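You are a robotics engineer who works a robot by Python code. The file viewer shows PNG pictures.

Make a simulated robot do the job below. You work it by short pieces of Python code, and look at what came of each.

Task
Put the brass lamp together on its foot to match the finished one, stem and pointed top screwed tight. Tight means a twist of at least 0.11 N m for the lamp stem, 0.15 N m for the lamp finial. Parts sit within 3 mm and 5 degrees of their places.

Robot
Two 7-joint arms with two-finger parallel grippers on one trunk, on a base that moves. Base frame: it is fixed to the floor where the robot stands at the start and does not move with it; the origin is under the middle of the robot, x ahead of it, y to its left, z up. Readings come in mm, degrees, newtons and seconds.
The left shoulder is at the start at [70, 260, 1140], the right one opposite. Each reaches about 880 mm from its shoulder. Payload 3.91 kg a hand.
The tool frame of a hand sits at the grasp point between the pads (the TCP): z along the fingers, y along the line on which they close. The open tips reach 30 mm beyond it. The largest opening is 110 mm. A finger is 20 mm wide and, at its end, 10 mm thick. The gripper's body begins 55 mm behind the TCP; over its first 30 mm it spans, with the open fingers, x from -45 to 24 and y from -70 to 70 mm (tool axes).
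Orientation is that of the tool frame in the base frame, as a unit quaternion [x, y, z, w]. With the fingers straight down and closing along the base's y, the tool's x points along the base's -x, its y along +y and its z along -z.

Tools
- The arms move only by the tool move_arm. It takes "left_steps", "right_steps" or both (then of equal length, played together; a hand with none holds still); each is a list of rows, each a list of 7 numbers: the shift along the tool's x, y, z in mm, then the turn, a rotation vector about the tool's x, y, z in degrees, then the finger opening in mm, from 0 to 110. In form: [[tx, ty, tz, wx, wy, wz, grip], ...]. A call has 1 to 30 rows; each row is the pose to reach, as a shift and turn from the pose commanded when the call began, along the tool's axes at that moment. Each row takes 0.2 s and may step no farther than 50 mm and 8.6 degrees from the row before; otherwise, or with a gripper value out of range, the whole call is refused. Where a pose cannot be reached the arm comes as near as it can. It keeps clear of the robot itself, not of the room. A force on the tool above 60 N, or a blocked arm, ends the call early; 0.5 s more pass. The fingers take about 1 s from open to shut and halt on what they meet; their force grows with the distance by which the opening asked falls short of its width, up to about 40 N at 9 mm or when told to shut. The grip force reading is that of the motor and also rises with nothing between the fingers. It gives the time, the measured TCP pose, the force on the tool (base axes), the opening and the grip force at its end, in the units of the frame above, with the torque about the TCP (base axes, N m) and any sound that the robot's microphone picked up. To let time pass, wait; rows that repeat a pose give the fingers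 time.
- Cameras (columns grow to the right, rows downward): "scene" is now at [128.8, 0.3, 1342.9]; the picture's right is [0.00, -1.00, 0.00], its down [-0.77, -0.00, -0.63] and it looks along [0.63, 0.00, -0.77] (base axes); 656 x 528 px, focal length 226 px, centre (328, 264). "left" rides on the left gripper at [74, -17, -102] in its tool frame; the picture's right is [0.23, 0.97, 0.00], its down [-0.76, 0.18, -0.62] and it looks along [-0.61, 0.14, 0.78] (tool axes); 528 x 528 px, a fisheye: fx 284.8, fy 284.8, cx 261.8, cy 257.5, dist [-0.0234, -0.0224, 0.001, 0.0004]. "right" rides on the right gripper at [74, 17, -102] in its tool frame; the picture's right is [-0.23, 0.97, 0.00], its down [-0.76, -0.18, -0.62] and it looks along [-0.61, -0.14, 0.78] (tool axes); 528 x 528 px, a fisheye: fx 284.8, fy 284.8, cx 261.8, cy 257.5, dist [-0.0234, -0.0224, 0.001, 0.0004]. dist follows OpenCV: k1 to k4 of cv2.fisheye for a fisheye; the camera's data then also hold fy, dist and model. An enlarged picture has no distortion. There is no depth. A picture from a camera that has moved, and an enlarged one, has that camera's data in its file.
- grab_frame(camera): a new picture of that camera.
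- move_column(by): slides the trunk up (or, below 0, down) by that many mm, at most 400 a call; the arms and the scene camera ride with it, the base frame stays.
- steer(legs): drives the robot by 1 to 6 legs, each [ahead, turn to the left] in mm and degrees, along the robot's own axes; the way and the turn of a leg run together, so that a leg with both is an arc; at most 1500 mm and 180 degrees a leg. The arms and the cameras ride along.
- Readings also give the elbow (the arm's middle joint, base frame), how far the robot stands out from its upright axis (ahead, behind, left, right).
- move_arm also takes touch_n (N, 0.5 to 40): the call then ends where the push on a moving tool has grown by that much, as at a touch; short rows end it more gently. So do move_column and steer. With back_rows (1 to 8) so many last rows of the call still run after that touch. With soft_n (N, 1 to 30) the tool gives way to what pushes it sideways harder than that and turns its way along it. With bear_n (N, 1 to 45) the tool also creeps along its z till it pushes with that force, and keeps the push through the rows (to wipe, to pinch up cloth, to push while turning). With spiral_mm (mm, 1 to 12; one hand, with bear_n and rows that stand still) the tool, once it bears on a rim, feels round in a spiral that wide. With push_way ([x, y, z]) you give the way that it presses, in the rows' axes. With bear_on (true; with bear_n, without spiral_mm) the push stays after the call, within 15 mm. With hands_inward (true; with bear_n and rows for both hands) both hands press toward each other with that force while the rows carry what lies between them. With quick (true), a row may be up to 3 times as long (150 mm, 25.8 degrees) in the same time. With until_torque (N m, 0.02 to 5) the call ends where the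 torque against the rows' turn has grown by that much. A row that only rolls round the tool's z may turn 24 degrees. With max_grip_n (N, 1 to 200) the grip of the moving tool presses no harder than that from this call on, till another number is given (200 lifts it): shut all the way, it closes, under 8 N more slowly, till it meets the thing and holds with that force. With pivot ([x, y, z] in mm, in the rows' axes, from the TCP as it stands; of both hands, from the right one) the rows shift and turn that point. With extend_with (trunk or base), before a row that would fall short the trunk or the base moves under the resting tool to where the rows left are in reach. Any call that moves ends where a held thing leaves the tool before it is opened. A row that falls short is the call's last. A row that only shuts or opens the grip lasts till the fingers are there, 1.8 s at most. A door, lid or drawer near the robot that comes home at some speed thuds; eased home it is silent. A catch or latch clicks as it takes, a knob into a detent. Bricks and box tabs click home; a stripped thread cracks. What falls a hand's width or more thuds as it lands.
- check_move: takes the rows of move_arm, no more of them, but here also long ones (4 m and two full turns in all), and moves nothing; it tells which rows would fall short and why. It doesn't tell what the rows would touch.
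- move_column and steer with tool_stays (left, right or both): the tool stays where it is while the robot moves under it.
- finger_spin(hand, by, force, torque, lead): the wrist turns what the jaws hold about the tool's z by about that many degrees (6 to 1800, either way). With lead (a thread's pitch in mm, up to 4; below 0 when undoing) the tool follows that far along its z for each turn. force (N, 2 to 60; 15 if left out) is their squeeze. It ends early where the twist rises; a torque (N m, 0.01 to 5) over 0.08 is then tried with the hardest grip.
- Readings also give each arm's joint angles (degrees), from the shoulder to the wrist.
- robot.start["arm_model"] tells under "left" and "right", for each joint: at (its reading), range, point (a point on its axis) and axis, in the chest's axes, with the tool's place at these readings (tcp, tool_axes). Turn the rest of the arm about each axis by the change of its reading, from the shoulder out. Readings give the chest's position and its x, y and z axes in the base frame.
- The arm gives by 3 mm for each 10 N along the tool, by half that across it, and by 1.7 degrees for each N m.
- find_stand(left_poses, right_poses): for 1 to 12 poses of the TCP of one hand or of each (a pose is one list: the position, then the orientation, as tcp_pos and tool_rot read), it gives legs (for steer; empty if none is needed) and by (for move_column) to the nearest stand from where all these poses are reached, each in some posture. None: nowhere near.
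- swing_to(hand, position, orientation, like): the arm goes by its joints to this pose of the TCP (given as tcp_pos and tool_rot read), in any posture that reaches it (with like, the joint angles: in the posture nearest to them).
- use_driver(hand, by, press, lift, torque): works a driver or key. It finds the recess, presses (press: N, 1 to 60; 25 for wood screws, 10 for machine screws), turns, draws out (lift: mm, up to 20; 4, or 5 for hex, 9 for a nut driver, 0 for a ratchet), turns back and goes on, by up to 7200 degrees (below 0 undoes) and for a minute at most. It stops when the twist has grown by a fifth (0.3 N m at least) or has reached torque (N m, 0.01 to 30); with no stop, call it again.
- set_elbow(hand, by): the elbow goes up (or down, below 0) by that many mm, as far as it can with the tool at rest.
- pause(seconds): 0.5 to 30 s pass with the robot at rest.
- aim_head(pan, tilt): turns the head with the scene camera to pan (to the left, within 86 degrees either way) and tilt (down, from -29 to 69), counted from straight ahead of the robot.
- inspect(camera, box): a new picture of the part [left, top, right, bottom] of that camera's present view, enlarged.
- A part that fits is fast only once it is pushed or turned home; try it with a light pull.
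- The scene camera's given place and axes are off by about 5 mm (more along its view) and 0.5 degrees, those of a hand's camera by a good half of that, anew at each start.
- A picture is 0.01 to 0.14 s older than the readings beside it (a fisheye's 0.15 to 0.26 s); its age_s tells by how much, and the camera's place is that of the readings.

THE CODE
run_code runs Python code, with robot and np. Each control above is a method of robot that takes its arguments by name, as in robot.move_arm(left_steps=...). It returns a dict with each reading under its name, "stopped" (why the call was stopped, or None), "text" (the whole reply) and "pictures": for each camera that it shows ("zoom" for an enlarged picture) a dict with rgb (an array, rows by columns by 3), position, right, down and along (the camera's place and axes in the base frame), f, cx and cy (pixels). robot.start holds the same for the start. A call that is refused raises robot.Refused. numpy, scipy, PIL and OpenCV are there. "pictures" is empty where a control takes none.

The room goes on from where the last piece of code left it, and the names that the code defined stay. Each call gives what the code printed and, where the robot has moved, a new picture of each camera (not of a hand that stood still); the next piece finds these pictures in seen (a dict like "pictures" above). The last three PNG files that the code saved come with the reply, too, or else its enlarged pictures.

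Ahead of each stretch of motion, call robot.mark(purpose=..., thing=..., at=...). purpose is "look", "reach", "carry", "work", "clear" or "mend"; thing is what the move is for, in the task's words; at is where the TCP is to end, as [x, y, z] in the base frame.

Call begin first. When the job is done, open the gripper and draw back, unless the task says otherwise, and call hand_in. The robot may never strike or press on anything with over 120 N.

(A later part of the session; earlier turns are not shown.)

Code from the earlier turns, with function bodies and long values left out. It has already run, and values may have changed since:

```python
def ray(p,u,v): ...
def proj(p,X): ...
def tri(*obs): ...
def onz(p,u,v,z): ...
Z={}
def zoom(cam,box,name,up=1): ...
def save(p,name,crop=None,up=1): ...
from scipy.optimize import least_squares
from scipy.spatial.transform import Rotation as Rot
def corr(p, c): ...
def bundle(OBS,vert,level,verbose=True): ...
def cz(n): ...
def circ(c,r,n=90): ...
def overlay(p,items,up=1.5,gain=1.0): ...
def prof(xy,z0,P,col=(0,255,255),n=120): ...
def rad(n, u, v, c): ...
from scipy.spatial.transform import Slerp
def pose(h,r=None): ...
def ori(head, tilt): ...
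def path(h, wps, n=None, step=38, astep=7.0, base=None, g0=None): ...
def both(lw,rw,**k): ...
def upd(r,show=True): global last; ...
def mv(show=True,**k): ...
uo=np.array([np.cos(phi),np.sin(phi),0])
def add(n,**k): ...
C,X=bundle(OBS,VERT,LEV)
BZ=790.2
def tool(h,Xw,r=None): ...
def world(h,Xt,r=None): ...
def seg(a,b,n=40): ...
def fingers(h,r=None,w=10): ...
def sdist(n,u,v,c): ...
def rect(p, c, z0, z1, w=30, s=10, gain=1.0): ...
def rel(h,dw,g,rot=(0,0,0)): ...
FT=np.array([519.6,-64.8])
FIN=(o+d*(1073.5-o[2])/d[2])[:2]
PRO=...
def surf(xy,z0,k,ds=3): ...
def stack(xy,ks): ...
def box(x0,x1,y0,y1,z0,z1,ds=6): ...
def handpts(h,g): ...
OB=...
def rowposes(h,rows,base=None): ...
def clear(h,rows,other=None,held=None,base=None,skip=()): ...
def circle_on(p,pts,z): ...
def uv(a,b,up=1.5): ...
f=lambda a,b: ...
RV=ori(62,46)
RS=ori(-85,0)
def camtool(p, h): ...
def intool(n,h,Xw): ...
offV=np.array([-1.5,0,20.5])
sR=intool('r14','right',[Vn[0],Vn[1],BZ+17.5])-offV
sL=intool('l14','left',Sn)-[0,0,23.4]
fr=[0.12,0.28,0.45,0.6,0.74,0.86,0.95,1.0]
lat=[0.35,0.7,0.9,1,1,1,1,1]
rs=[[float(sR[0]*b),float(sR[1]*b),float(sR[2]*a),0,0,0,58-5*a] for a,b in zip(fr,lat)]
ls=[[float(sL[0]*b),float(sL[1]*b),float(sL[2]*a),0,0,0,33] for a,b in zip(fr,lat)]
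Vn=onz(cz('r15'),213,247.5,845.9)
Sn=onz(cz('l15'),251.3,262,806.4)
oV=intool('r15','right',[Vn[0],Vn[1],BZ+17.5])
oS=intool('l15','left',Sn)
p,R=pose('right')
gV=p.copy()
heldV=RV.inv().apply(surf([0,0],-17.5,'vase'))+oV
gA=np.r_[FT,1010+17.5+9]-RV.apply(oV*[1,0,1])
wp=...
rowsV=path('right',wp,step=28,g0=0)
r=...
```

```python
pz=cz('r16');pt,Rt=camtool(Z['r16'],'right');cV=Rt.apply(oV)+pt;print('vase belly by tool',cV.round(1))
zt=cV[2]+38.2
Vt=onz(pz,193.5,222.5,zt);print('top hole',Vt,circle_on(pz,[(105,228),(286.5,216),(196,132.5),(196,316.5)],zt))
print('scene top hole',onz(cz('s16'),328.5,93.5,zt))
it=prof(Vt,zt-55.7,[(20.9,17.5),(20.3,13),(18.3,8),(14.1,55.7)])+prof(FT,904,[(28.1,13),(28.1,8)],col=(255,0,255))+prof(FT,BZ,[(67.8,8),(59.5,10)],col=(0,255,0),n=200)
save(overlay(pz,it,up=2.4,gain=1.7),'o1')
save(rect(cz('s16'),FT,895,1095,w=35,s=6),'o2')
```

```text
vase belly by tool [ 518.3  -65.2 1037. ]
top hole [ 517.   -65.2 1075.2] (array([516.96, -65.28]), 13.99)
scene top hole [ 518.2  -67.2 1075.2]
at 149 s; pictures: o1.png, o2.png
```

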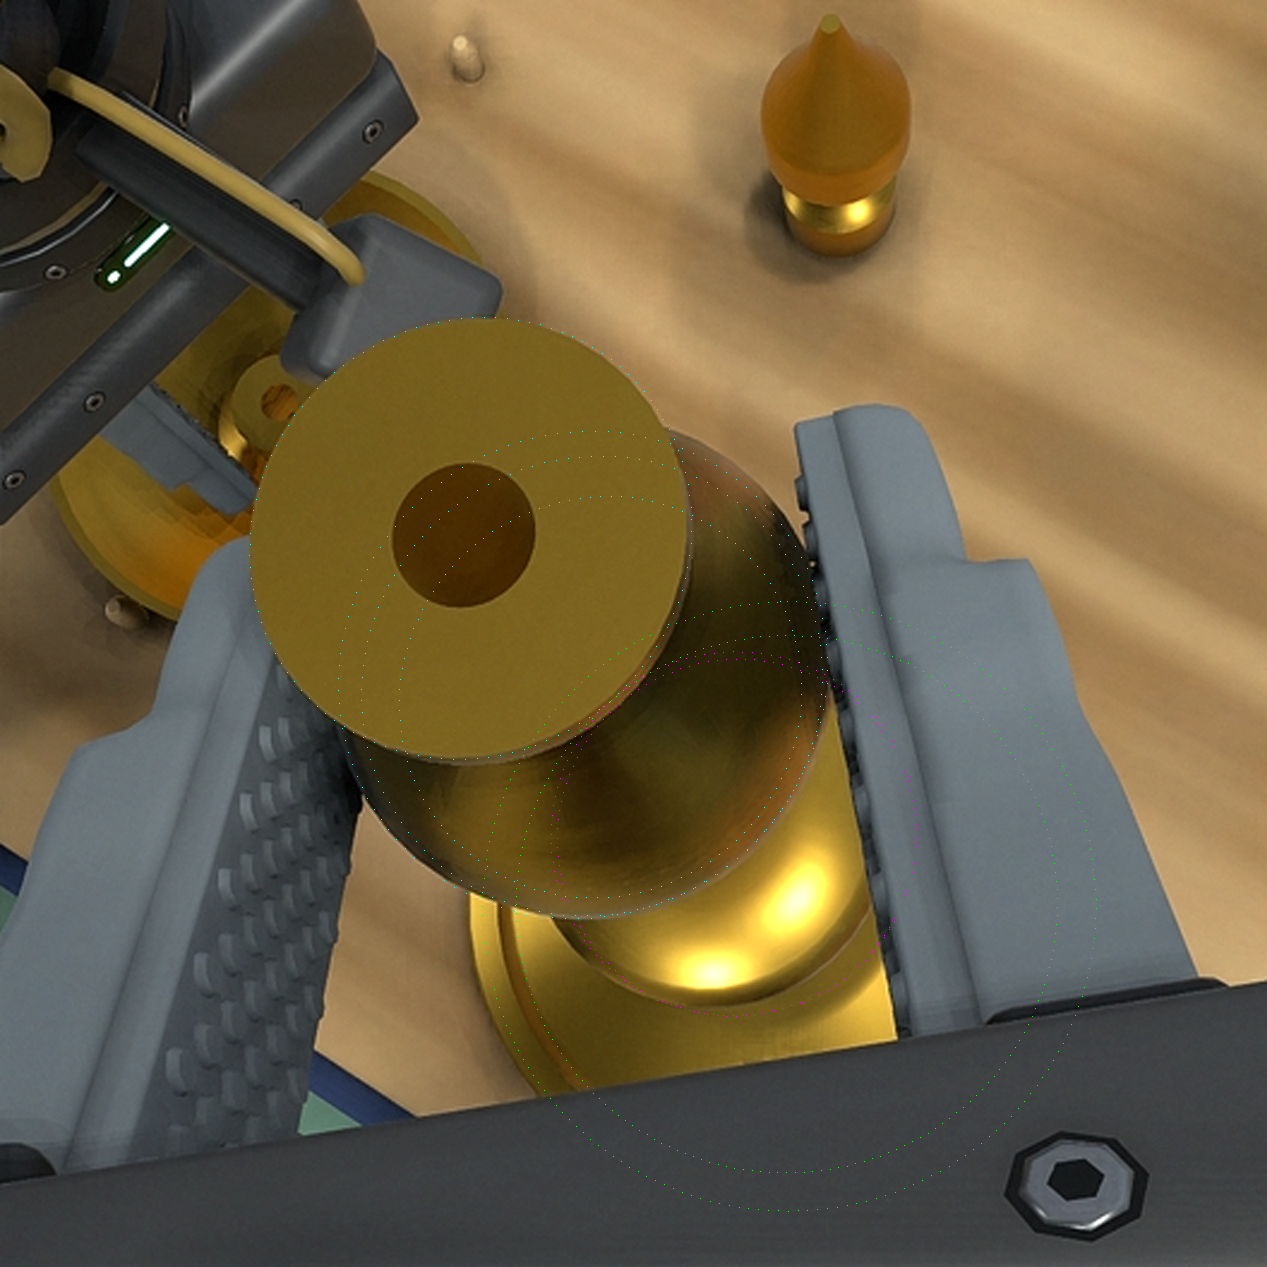

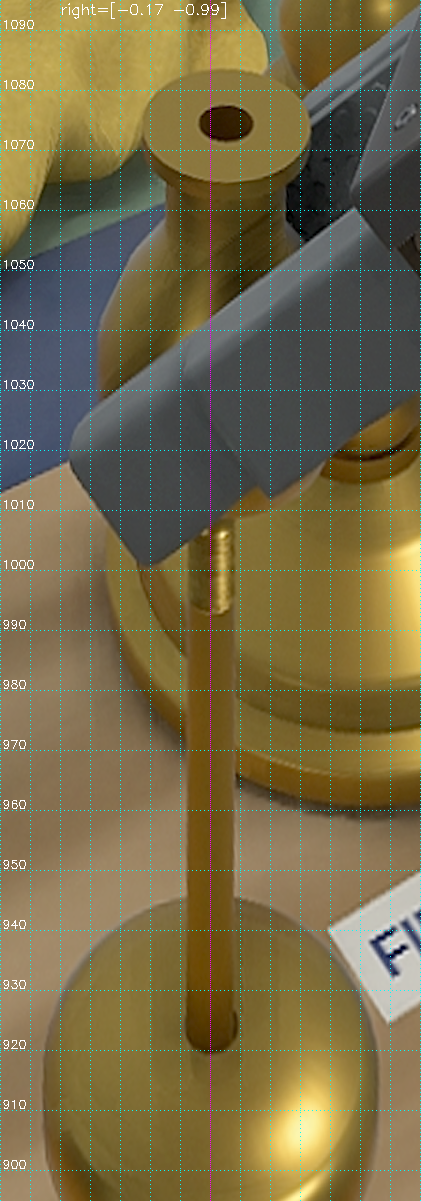

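```python
def fitc(p,pts,z,r,c0):
    W=np.array([onz(p,u,v,z)[:2] for u,v in pts]);s=least_squares(lambda c:np.linalg.norm(W-c,axis=1)-r,c0);return s.x.round(2),np.abs(s.fun).max().round(2)
g=lambda L,up=2.4:[uv(a,b,up) for a,b in L]
print('disc',fitc(pz,g([(553,918),(590,960),(640,991),(720,1005),(800,980),(868,910)]),914,28.1,FT),fitc(pz,g([(553,918),(590,960),(640,991),(720,1005),(800,980),(868,910)]),911,28.1,FT))
print('foot',fitc(pz,g([(470,895),(478,975),(505,1042),(546,1097)]),797,67.8,FT))
print('ftip',onz(pz,*uv(830,24,2.4),864.1),X['ftip'],'dish',onz(pz,*uv(280,402,2.4),806.4),X['dish'])
print('belly',fitc(pz,g([(345,735),(400,850),(470,893),(590,919),(720,873),(800,770),(833,690),(780,510),(700,442)]),1035,20.9,FT))
print(pz['position'])
```

```text
disc (array([517.47, -61.19]), np.float64(0.17)) (array([517.26, -60.96]), np.float64(0.31))
foot (array([518.27, -60.96]), np.float64(0.24))
ftip [631.6  55.8 864.1] [633.62371304  53.62204396 864.10174799] dish [499.8 100.  806.4] [500.74168536  97.62375844 806.44638037]
belly (array([517.32, -64.86]), np.float64(1.25))
[ 517.77513188 -106.12728688 1174.97632961]
at 149 s; pictures: none, as the robot has not moved
```

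```python
dx,dy=0.1,2.5
zs=[1.5,4,7,10,13,16,19,22,26]+list(np.arange(31,88,5.5))+[90,93,96,99]
rows=[rel('right',[dx,dy,-z],0) for z in zs];print(len(rows))
p,R=pose('right')
robot.mark(purpose="carry",thing="vase bead",at=[float(p[0]+dx),float(p[1]+dy),float(p[2]-95)])
r=mv(right_steps=rows,touch_n=6)
zoom('right',[170,140,360,310],'r17');zoom('scene',[325,185,405,270],'s17')
```

```text
24
t: 155.1
left_tcp_pos: [501.5, 96.7, 829.7]
left_tool_rot: [0.741, -0.672, -0.001, 0.003]
left_wrist_force: [-0.2, 0.2, 0.3]
left_moment: [-0.01, 0.01, 0.02]
left_finger_gap: 33.2
left_gripper_force: 0.0
left_joint angles: [107.6, 6.9, -128.4, 101.1, -51.4, 10.9, -82.6]
left_elbow: [438.0, 282.2, 1231.2]
right_tcp_pos: [515.8, -74.6, 957.4]
right_tool_rot: [0.79, 0.473, 0.334, -0.201]
right_wrist_force: [2.3, -0.7, -1.2]
right_moment: [-0.06, 0.06, -0.02]
right_finger_gap: 40.9
right_gripper_force: 40.0
right_joint angles: [94.7, 39.1, -94.9, 122.2, -42.9, -13.4, -73.3]
right_elbow: [378.5, -473.4, 1157.8]
right joints allow a turn about the tool's z of: [240.0, -100.0]
trunk travel left (down, up): [-646.0, 294.0]
robot x, y, heading: [3.1, -3.4, 0.1]
stands out: [561.0, 284.0, 351.0, 542.0]
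chest position: [0.0, -0.1, 1135.7]
chest axes: [[1.0, 0.0001, -0.0006], [-0.0001, 1.0, 0.0002], [0.0006, -0.0002, 1.0]]
head pan, tilt: [0.2, 50.7]
stopped in row 24 (right hand): the force on the tool changed by as much as was asked; the commanded pose now lies on the row's line, as far along as the tool got
at 155 s; pictures: scene, right, 107_zoom.png, 108_zoom.png
```

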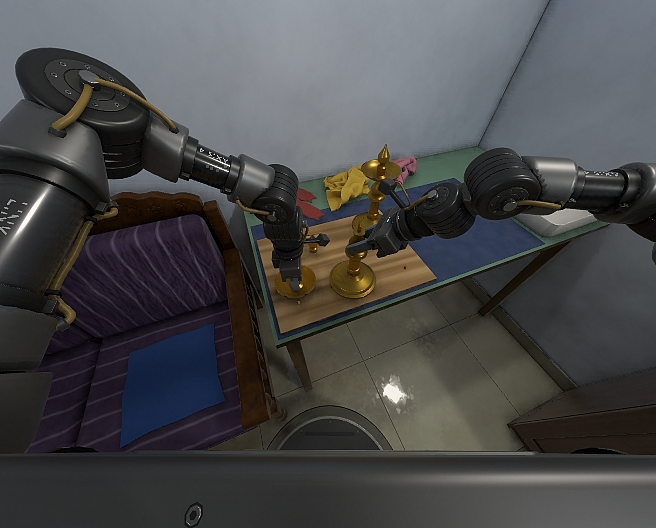

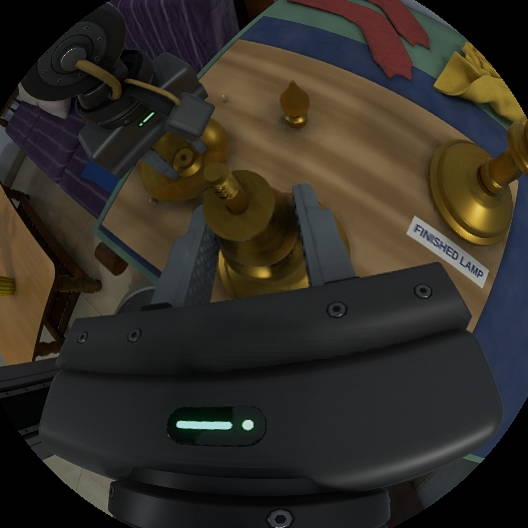

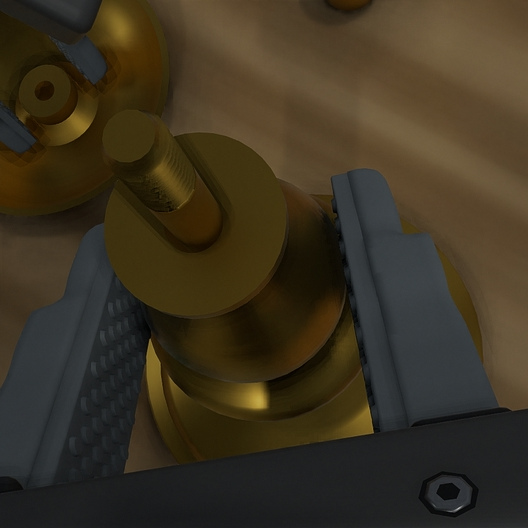

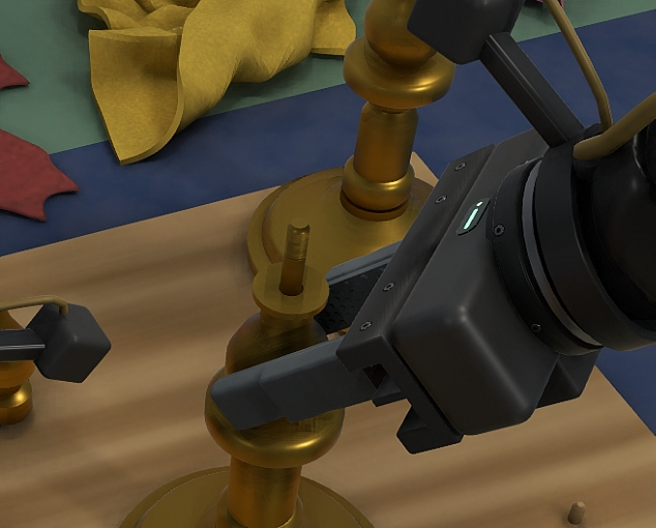

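```python
OB['lamp']=stack(FT,['foot','stem','disc','vase']);OB.pop('dish')
zoom('left',[190,150,340,300],'l17')
pr,Rr=pose('right');pl,Rl=pose('left')
zr=Rr.apply([0,0,1]);RH=ori(60,52)
holdP=np.r_[FT,844]+uo*64
rw=[(pr-22*zr,Rr,56),(pr-42*zr+uo*12,Rr,56),(np.r_[FT,930]+uo*76,RH,42),(np.r_[FT,875]+uo*70,RH,30),(holdP,RH,30)]
offS=np.array([0.3,0,22.8]);gA=np.r_[FT,1010+16.2+8]-RS.apply(offS)
heldS=RS.inv().apply(surf([0,0],-16.2,'dish'))+offS
lw=[(pl+[0,0,20],RS,0),([503,88,960],RS,0),([508,45,1055],RS,0),([516,-35,1068],RS,0),(gA,RS,0)]
m=both(lw,rw,step=26,gl=0,gr=56)
print(len(m['left_steps']),np.round(m['left_steps'][:3],1))
ll=[x[:6]+[24] for x in m['left_steps']]
print('L',clear('left',ll,other=m['right_steps'],held=heldS));print('R',clear('right',m['right_steps'][:-2],other=ll[:-2]))
print(robot.check_move(**m)['text'])
OB['tmp']=surf(FT,980,'dish');print('hold',clear('right',[[0,0,0,0,0,0,30]],base=(holdP-[0,0,4],RH)));OB.pop('tmp')
Sn=onz(cz('l17'),251.3,262,806.4);print(intool('l17','left',Sn))
```

```text
16 [[  0.    0.1 -13.    0.2  -0.1   0.4   0. ]
 [  0.3   0.2 -36.7   0.3  -0.1   0.6   0. ]
 [  1.5   0.2 -60.5   0.3  -0.1   0.6   0. ]]
L {'finished': (130.1, 'held', 15), 'lamp': (8.1, 'held', 15), 'fin': (64.9, 'held', 0), 'hand': (31.7, 'cam', 0), 'board': (13.5, 'held', 0)}
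R {'finished': (125.9, 'body', 0), 'lamp': (6.8, 'fing', 0), 'fin': (166.6, 'fing', 0), 'hand': (31.7, 'fing', 0), 'board': (43.4, 'fing', 13)}
every row is in reach
hold {'finished': (160.0, 'fing', 0), 'lamp': (1.9, 'fing', 0), 'fin': (178.2, 'fing', 0), 'tmp': (24.3, 'cam', 0), 'hand': (118.6, 'cam', 0), 'board': (23.5, 'fing', 0)}
[ 0.64793316 -0.86326791 22.31793985]
at 155 s; pictures: scene, 110_zoom.png
```

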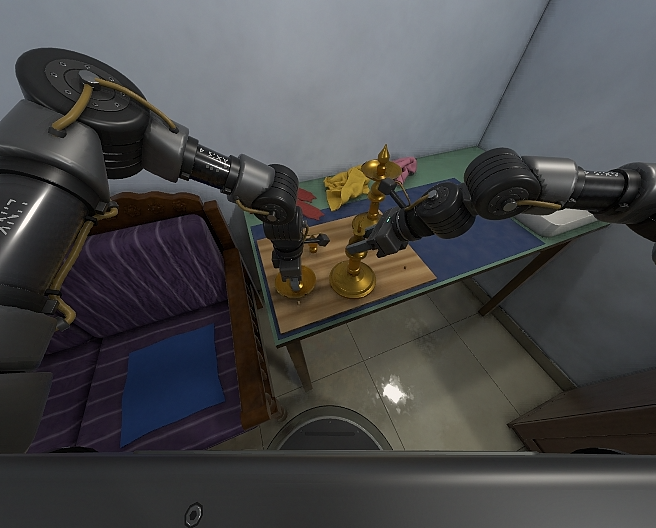

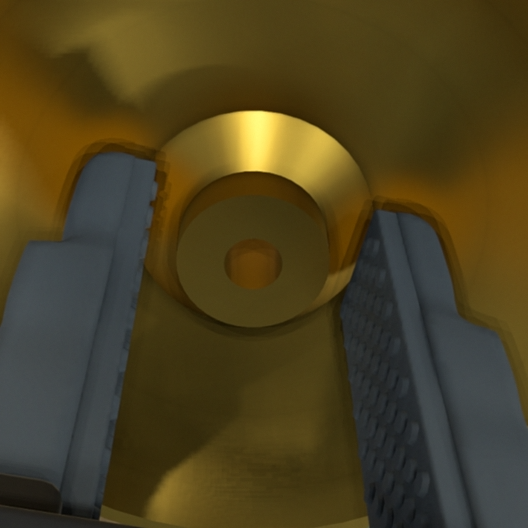

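```python
robot.mark(purpose="reach",thing="dish",at=[float(a) for a in pl])
r=mv(left_steps=[[0.2,-0.6,0.2,0,0,0,30],[0.2,-0.6,0.2,0,0,0,0]],right_steps=[[0,0,0,0,0,0,50],[0,0,0,0,0,0,56]],show=False)
print(r['stopped'],r['left_finger_gap'],r['left_gripper_force'],r['left_wrist_force'],r['right_finger_gap'],r['right_wrist_force'])
if r['left_finger_gap']>20 and r['right_finger_gap']>52:
    pl,Rl=pose('left');lw[0]=(pl+[0,0,20],RS,0)
    m=both(lw,rw,step=24,gl=0,gr=56)
    robot.mark(purpose="carry",thing="dish",at=[float(a) for a in gA])
    r=mv(**m)
    zoom('left',[135,55,395,315],'l18');zoom('scene',[320,175,410,265],'s18')
```

```text
stopped in row 2 (left hand): the held thing left the tool; the commanded pose is now the measured one 0.1 30.7 [0.7, -0.6, 0.2] 56.0 [-0.5, -0.2, -0.2]
at 157 s; pictures: scene, right, left
```

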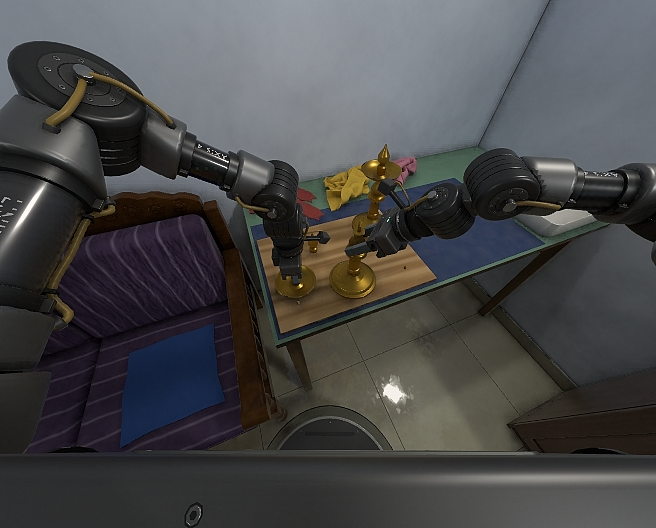

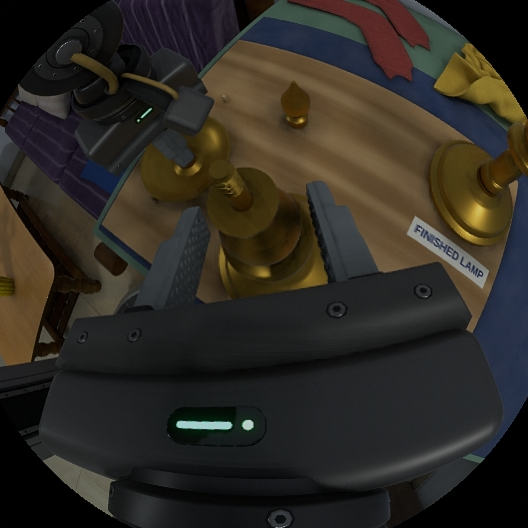

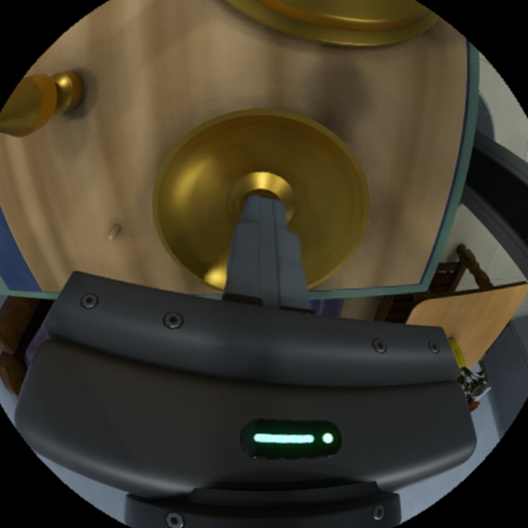

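```python
print(r['text'])
zoom('left',[190,130,340,280],'l18');zoom('right',[155,125,215,185],'r18');zoom('scene',[268,255,324,305],'s18')
print(camtool(Z['l18'],'left')[0],camtool(Z['l17'],'left')[0])
```

```text
t: 156.8
left_tcp_pos: [503.0, 94.5, 836.5]
left_tool_rot: [0.74, -0.672, 0.0, 0.002]
left_wrist_force: [0.7, -0.6, 0.2]
left_moment: [0.01, 0.01, 0.03]
left_finger_gap: 0.1
left_gripper_force: 30.7
left_joint angles: [108.4, 6.9, -128.0, 101.2, -51.8, 11.5, -82.5]
left_elbow: [433.9, 281.1, 1236.0]
right_tcp_pos: [514.1, -74.7, 956.2]
right_tool_rot: [0.789, 0.473, 0.335, -0.201]
right_wrist_force: [-0.5, -0.2, -0.2]
right_moment: [-0.01, 0.0, -0.02]
right_finger_gap: 56.0
right_gripper_force: 0.1
right_joint angles: [94.6, 39.0, -94.8, 122.3, -42.8, -13.7, -73.4]
right_elbow: [382.8, -473.7, 1157.1]
left joints allow a turn about the tool's z of: [90.0, -260.0]
right joints allow a turn about the tool's z of: [240.0, -100.0]
trunk travel left (down, up): [-646.0, 294.0]
robot x, y, heading: [3.1, -3.4, 0.1]
stands out: [562.0, 284.0, 351.0, 542.0]
chest position: [-0.1, 0.0, 1135.5]
chest axes: [[1.0, 0.0, -0.0006], [0.0, 1.0, 0.0], [0.0006, 0.0, 1.0]]
head pan, tilt: [0.2, 50.7]
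stopped in row 2 (left hand): the held thing left the tool; the commanded pose is now the measured one
[504.30536176  96.22657964 836.46967793] [502.40603594  96.99928457 828.72187194]
at 157 s; pictures: 115_zoom.png, 116_zoom.png, 117_zoom.png
```

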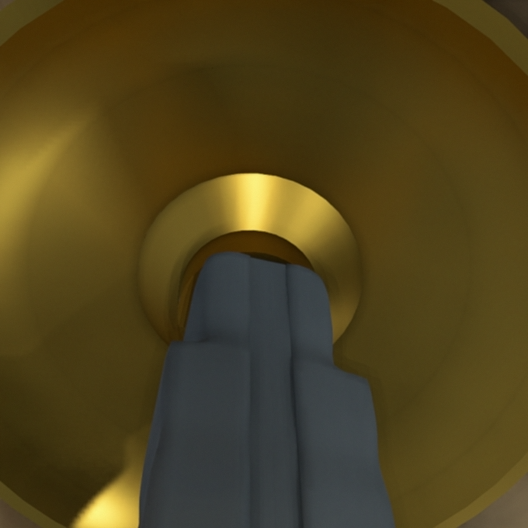

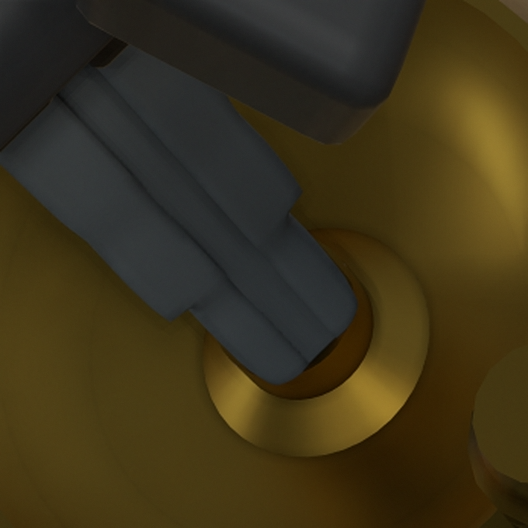

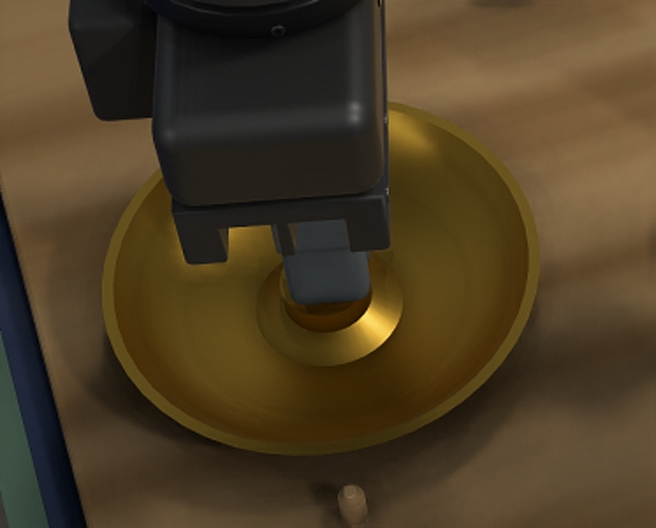

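```python
pz=cz('l18')
c,e=fitc(pz,[(251,173),(139,262),(361,268),(175,200),(330,203)],BZ+4,20,X['dish'][:2]);print(c,e,intool('l18','left',[*c,806.4]).round(2))
print(circle_on(pz,[(251,173),(139,262),(361,268),(175,200),(330,203)],BZ+4))
# side views of the dish from earlier pictures of the right hand camera
a=rect(cz('r12'),X['dish'][:2],755,850,w=68,s=8);b=rect(cz('s_fin_top'),FIN,950,1045,w=68,s=8)
save(np.vstack([a,b]),'o1')
save(np.clip(255*(Z['l14']['rgb']/255.)**0.8,0,255).astype(np.uint8),'o2',up=2)
```

```text
[504.79  97.25] 0.39 [-1.   -0.66 30.07]
(array([504.96,  96.69]), 19.55)
at 157 s; pictures: o1.png, o2.png
```

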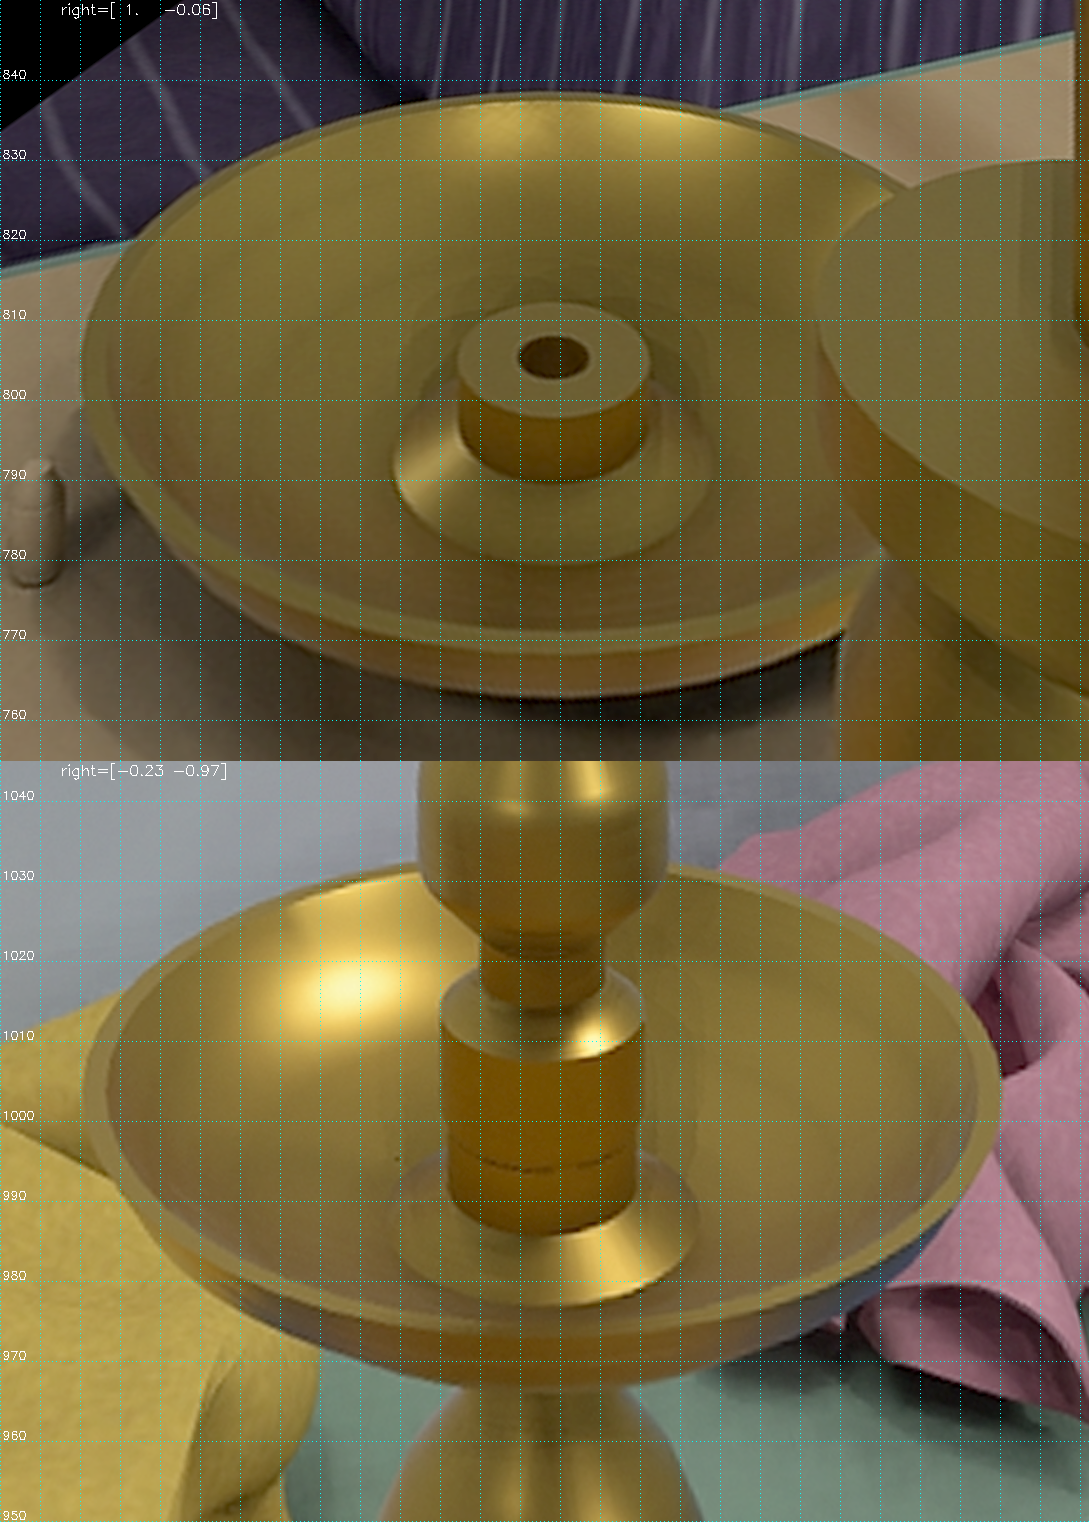

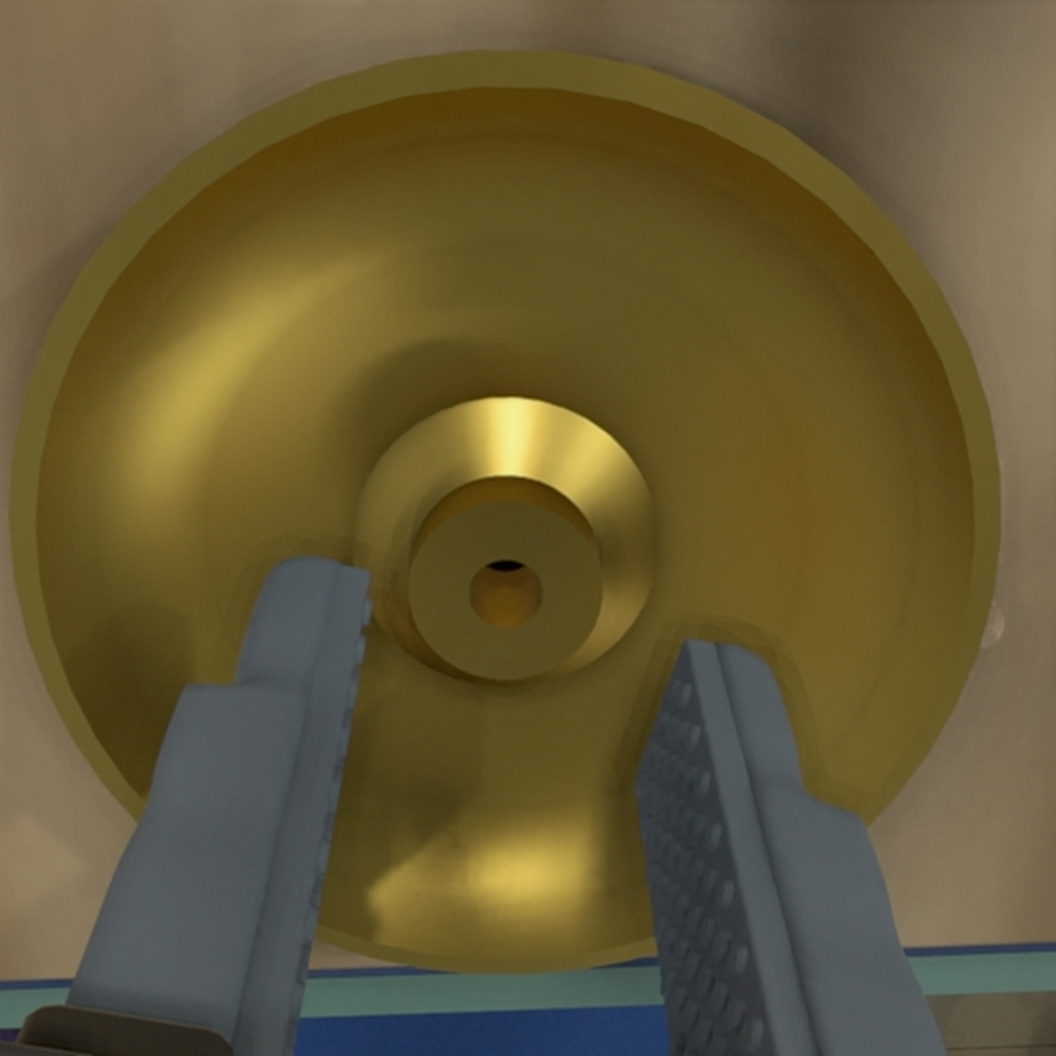

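```python
pl,Rl=pose('left')
robot.mark(purpose="mend",thing="dish (grip its boss again)",at=[float(pl[0]),float(pl[1]),828.])
r=mv(left_steps=[[-0.5,-0.4,-1.5,0,0,0,14],[-0.5,-0.4,-1.5,0,0,0,26.5]],show=False);print(r['stopped'],r['left_finger_gap'],r['left_tcp_pos'],r['left_wrist_force'])
r=mv(left_steps=[[0,0,float(z),0,0,0,26.5] for z in np.arange(1.5,14,1.2)],touch_n=3)
zoom('left',[190,150,340,300],'l19');zoom('right',[155,125,215,185],'r19')
```

```text
None 26.9 [503.3, 96.9, 836.9] [-0.5, 0.1, -0.2]
t: 158.9
left_tcp_pos: [503.1, 95.6, 833.3]
left_tool_rot: [0.74, -0.673, 0.001, 0.001]
left_wrist_force: [-0.7, 0.3, 0.5]
left_moment: [0.03, 0.02, -0.04]
left_finger_gap: 27.0
left_gripper_force: 0.3
left_joint angles: [108.0, 7.0, -128.1, 101.2, -51.7, 11.1, -82.6]
left_elbow: [435.3, 281.7, 1233.6]
right_tcp_pos: [514.0, -74.8, 956.8]
right_tool_rot: [0.789, 0.474, 0.335, -0.202]
right_wrist_force: [0.1, 0.1, -0.1]
right_moment: [-0.02, 0.0, -0.01]
right_finger_gap: 56.0
right_gripper_force: 0.1
right_joint angles: [94.6, 39.0, -94.8, 122.3, -42.8, -13.7, -73.4]
right_elbow: [382.8, -473.7, 1157.1]
left joints allow a turn about the tool's z of: [90.0, -260.0]
trunk travel left (down, up): [-646.0, 294.0]
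robot x, y, heading: [3.1, -3.4, 0.1]
stands out: [561.0, 284.0, 351.0, 542.0]
chest position: [0.3, -0.1, 1135.3]
chest axes: [[1.0, 0.0, 0.0], [0.0, 1.0, 0.0001], [0.0, -0.0001, 1.0]]
head pan, tilt: [0.2, 50.7]
stopped in row 5 (left hand): the force on the tool changed by as much as was asked; the commanded pose now lies on the row's line, as far along as the tool got
at 159 s; pictures: scene, left, 120_zoom.png, 121_zoom.png
```

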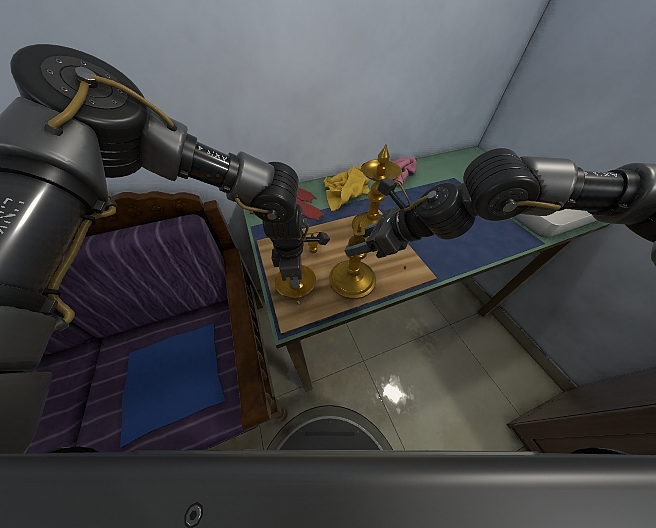

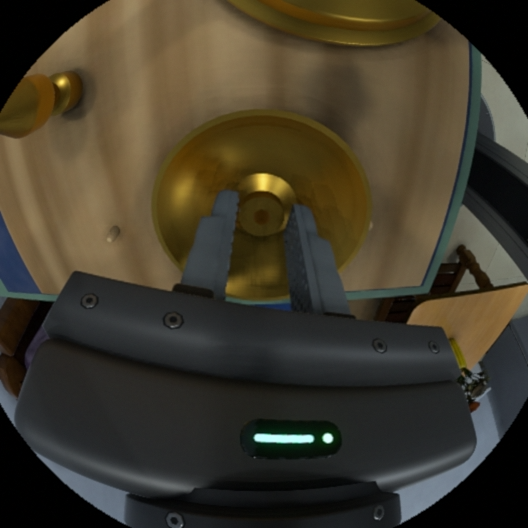

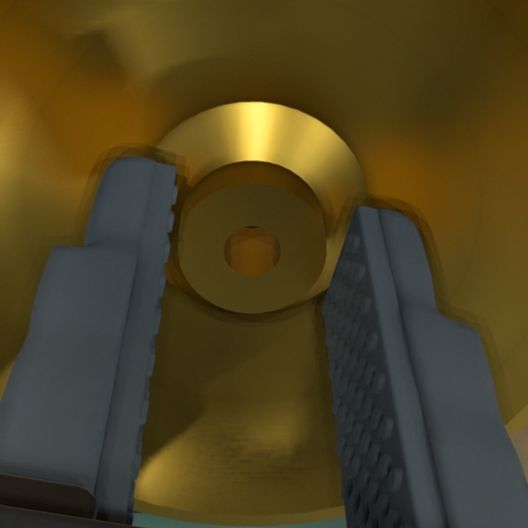

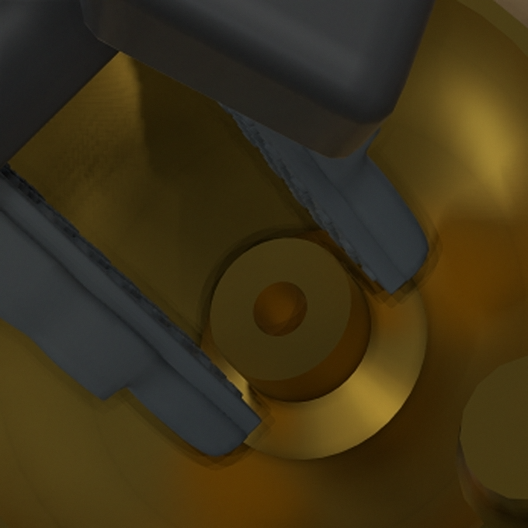

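```python
PRO['dish']=[(14,0),(35,4),(50,11.4),(58,22),(55,22),(48.5,13.5),(34,6.5),(20,4),(12,16.2)]
pz=cz('l19');Sn=onz(pz,252,251.5,806.4);oS=intool('l19','left',Sn);print(Sn,oS)
pl,Rl=pose('left');pr,Rr=pose('right')
DS=world('left',oS)[:2];print('dish in left reading frame',DS)
OB['dish']=surf(DS,BZ,'dish',ds=1.5)
az=np.radians(110);ud=np.array([np.cos(az),np.sin(az),0]);K=np.array([0,0,1.])
al=np.radians(48);zt_=-np.cos(al)*ud-np.sin(al)*K;xt_=np.array([ud[1],-ud[0],0])
RP=Rot.from_matrix(np.stack([xt_,np.cross(zt_,xt_),zt_],1));print(RP.as_matrix().round(2))
gP=np.r_[DS,BZ]+65.3*ud+35.6*K
preP=gP-24*zt_
Rm=Slerp([0,1],Rot.concatenate([Rl,RP]))
lw=[(pl+[0,0,22],Rm(0.03),26),(pl+[0,0,48]+30*ud,Rm(0.4),20),(preP-14*zt_-6*ud,Rm(0.9),14),(preP,RP,13)]
zr=Rr.apply([0,0,1])
rw=[(pr-22*zr,Rr,56),(pr-42*zr+uo*12,Rr,56),(np.r_[FT,930]+uo*76,RH,42),(np.r_[FT,875]+uo*70,RH,30),(holdP,RH,30)]
m=both(lw,rw,step=26,astep=7.3,gl=26,gr=56)
print(len(m['left_steps']))
print('L',clear('left',m['left_steps'][1:],other=m['right_steps'][1:]));print('R',clear('right',m['right_steps'][:-3],other=m['left_steps'][:-3]))
print(robot.check_move(**m)['text'])
print('grasp',clear('left',[[0,0,0,0,0,0,11]],base=(gP,RP)))
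gA=np.r_[FT,1018]+65.3*ud+35.6*K
tst=path('left',lw+[(gP,RP,13),(gP+[0,0,150],RP,0),(gA,RP,0),(gA-[0,0,40],RP,0)],n=30)
print(robot.check_move(left_steps=tst)['text'])
```

```text
[503.2  97.6 806.4] [-0.5458018  -0.49256944 27.59925991]
dish in left reading frame [503.54241162  96.112004  ]
[[ 0.94  0.25  0.23]
 [ 0.34 -0.7  -0.63]
 [-0.    0.67 -0.74]]
18
L {'finished': (180.0, 'cam', 0), 'lamp': (42.1, 'cam', 0), 'fin': (81.9, 'body', 0), 'dish': (9.8, 'fing', 16), 'hand': (53.9, 'cam', 0), 'board': (19.4, 'fing', 16)}
R {'finished': (127.2, 'body', 0), 'lamp': (7.8, 'fing', 0), 'fin': (166.3, 'fing', 0), 'dish': (134.3, 'fing', 14), 'hand': (35.5, 'fing', 0), 'board': (53.1, 'fing', 14)}
every row is in reach
grasp {'finished': (301.2, 'fing', 0), 'lamp': (125.1, 'fing', 0), 'fin': (137.0, 'fing', 0), 'dish': (1.9, 'fing', 0), 'hand': (171.4, 'body', 0), 'board': (2.3, 'fing', 0)}
every row is in reach
at 159 s; pictures: scene
```

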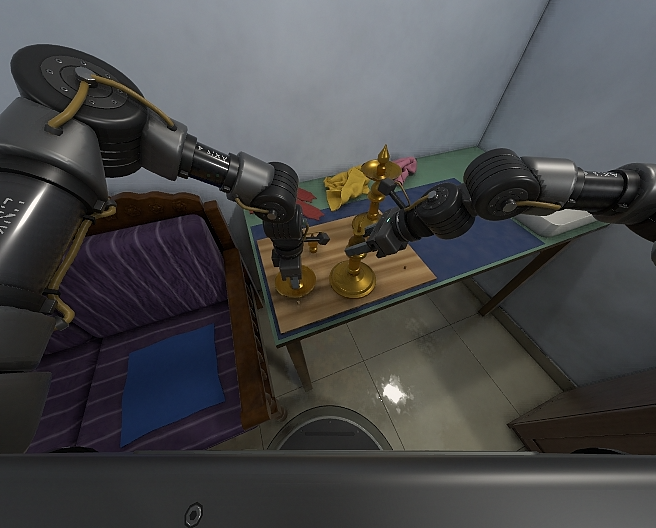

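```python
robot.mark(purpose="reach",thing="dish (by its rim)",at=[float(a) for a in preP])
r=mv(**m)
zoom('left',[130,60,390,320],'l20');zoom('scene',[250,250,330,315],'s20')
it=prof(DS,BZ,[(12,16.2),(20,4),(58,22),(55,22)],n=200)
save(np.hstack([overlay(cz('l20'),it+fingers('left'),up=1.7,gain=1.2),overlay(cz('s20'),it+fingers('left'),up=1.7)]),'o1')
```

```text
t: 163.0
left_tcp_pos: [475.6, 174.8, 844.3]
left_tool_rot: [0.919, 0.163, 0.061, 0.354]
left_wrist_force: [-0.4, -0.3, -0.2]
left_moment: [-0.02, -0.03, 0.02]
left_finger_gap: 13.2
left_gripper_force: 0.1
left_joint angles: [90.3, 52.2, -113.2, 121.4, -27.7, -6.4, -9.7]
left_elbow: [324.6, 543.1, 1124.9]
right_tcp_pos: [487.7, -119.0, 844.7]
right_tool_rot: [0.778, 0.448, 0.38, -0.22]
right_wrist_force: [0.2, 0.7, 0.1]
right_moment: [0.02, 0.02, 0.0]
right_finger_gap: 30.2
right_gripper_force: 0.1
right_joint angles: [73.3, 49.7, -97.5, 123.6, -22.6, -21.9, -99.0]
right_elbow: [324.1, -529.5, 1054.0]
left joints allow a turn about the tool's z of: [160.0, -180.0]
right joints allow a turn about the tool's z of: [270.0, -70.0]
trunk travel left (down, up): [-646.0, 294.0]
robot x, y, heading: [3.1, -3.4, 0.1]
stands out: [541.0, 284.0, 617.0, 598.0]
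chest position: [0.5, 0.1, 1135.3]
chest axes: [[1.0, 0.0, -0.0001], [0.0, 1.0, -0.0002], [0.0001, 0.0002, 1.0]]
head pan, tilt: [0.2, 50.7]
at 163 s; pictures: scene, right, left
```

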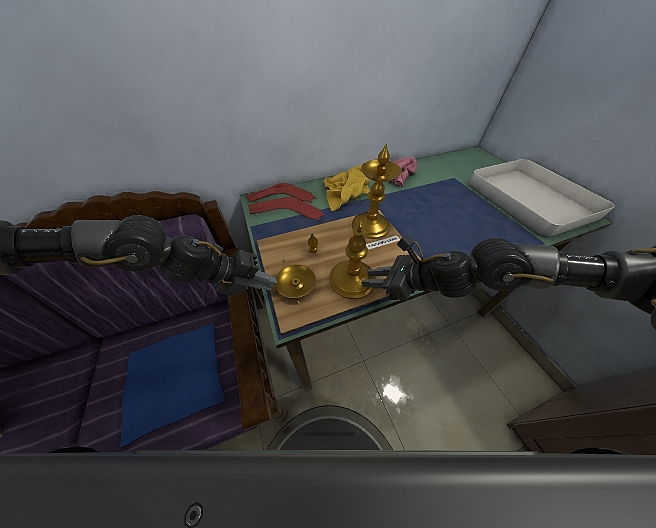

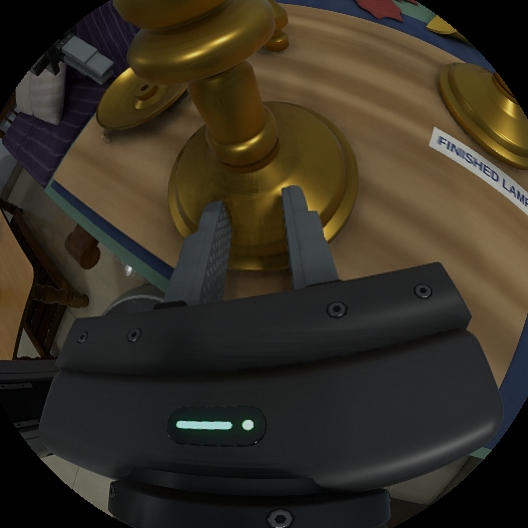

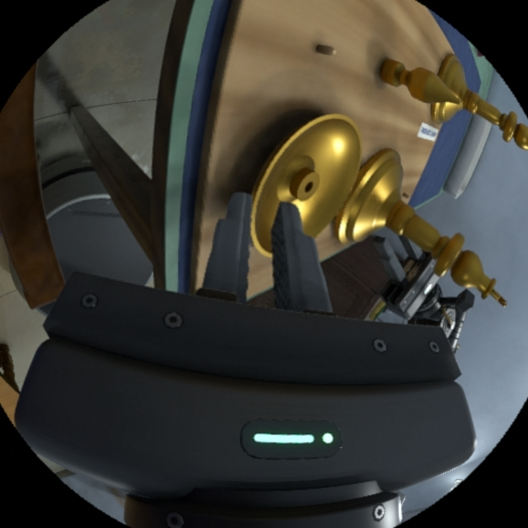

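```python
zoom('left',[235,100,375,270],'l20b')
it=prof(DS,BZ,[(12,16.2),(20,4),(58,22),(55,22)],n=200)
save(overlay(cz('l20b'),it+fingers('left'),up=2,gain=1.2),'o1')
save(overlay(cz('s20'),it+fingers('left'),up=1.5),'o2')
print(camtool(Z['l20b'],'left')[0],pose('left')[0])
```

```text
[475.88503786 173.65514752 843.88725111] [475.6 174.8 844.3]
at 163 s; pictures: o1.png, o2.png
```

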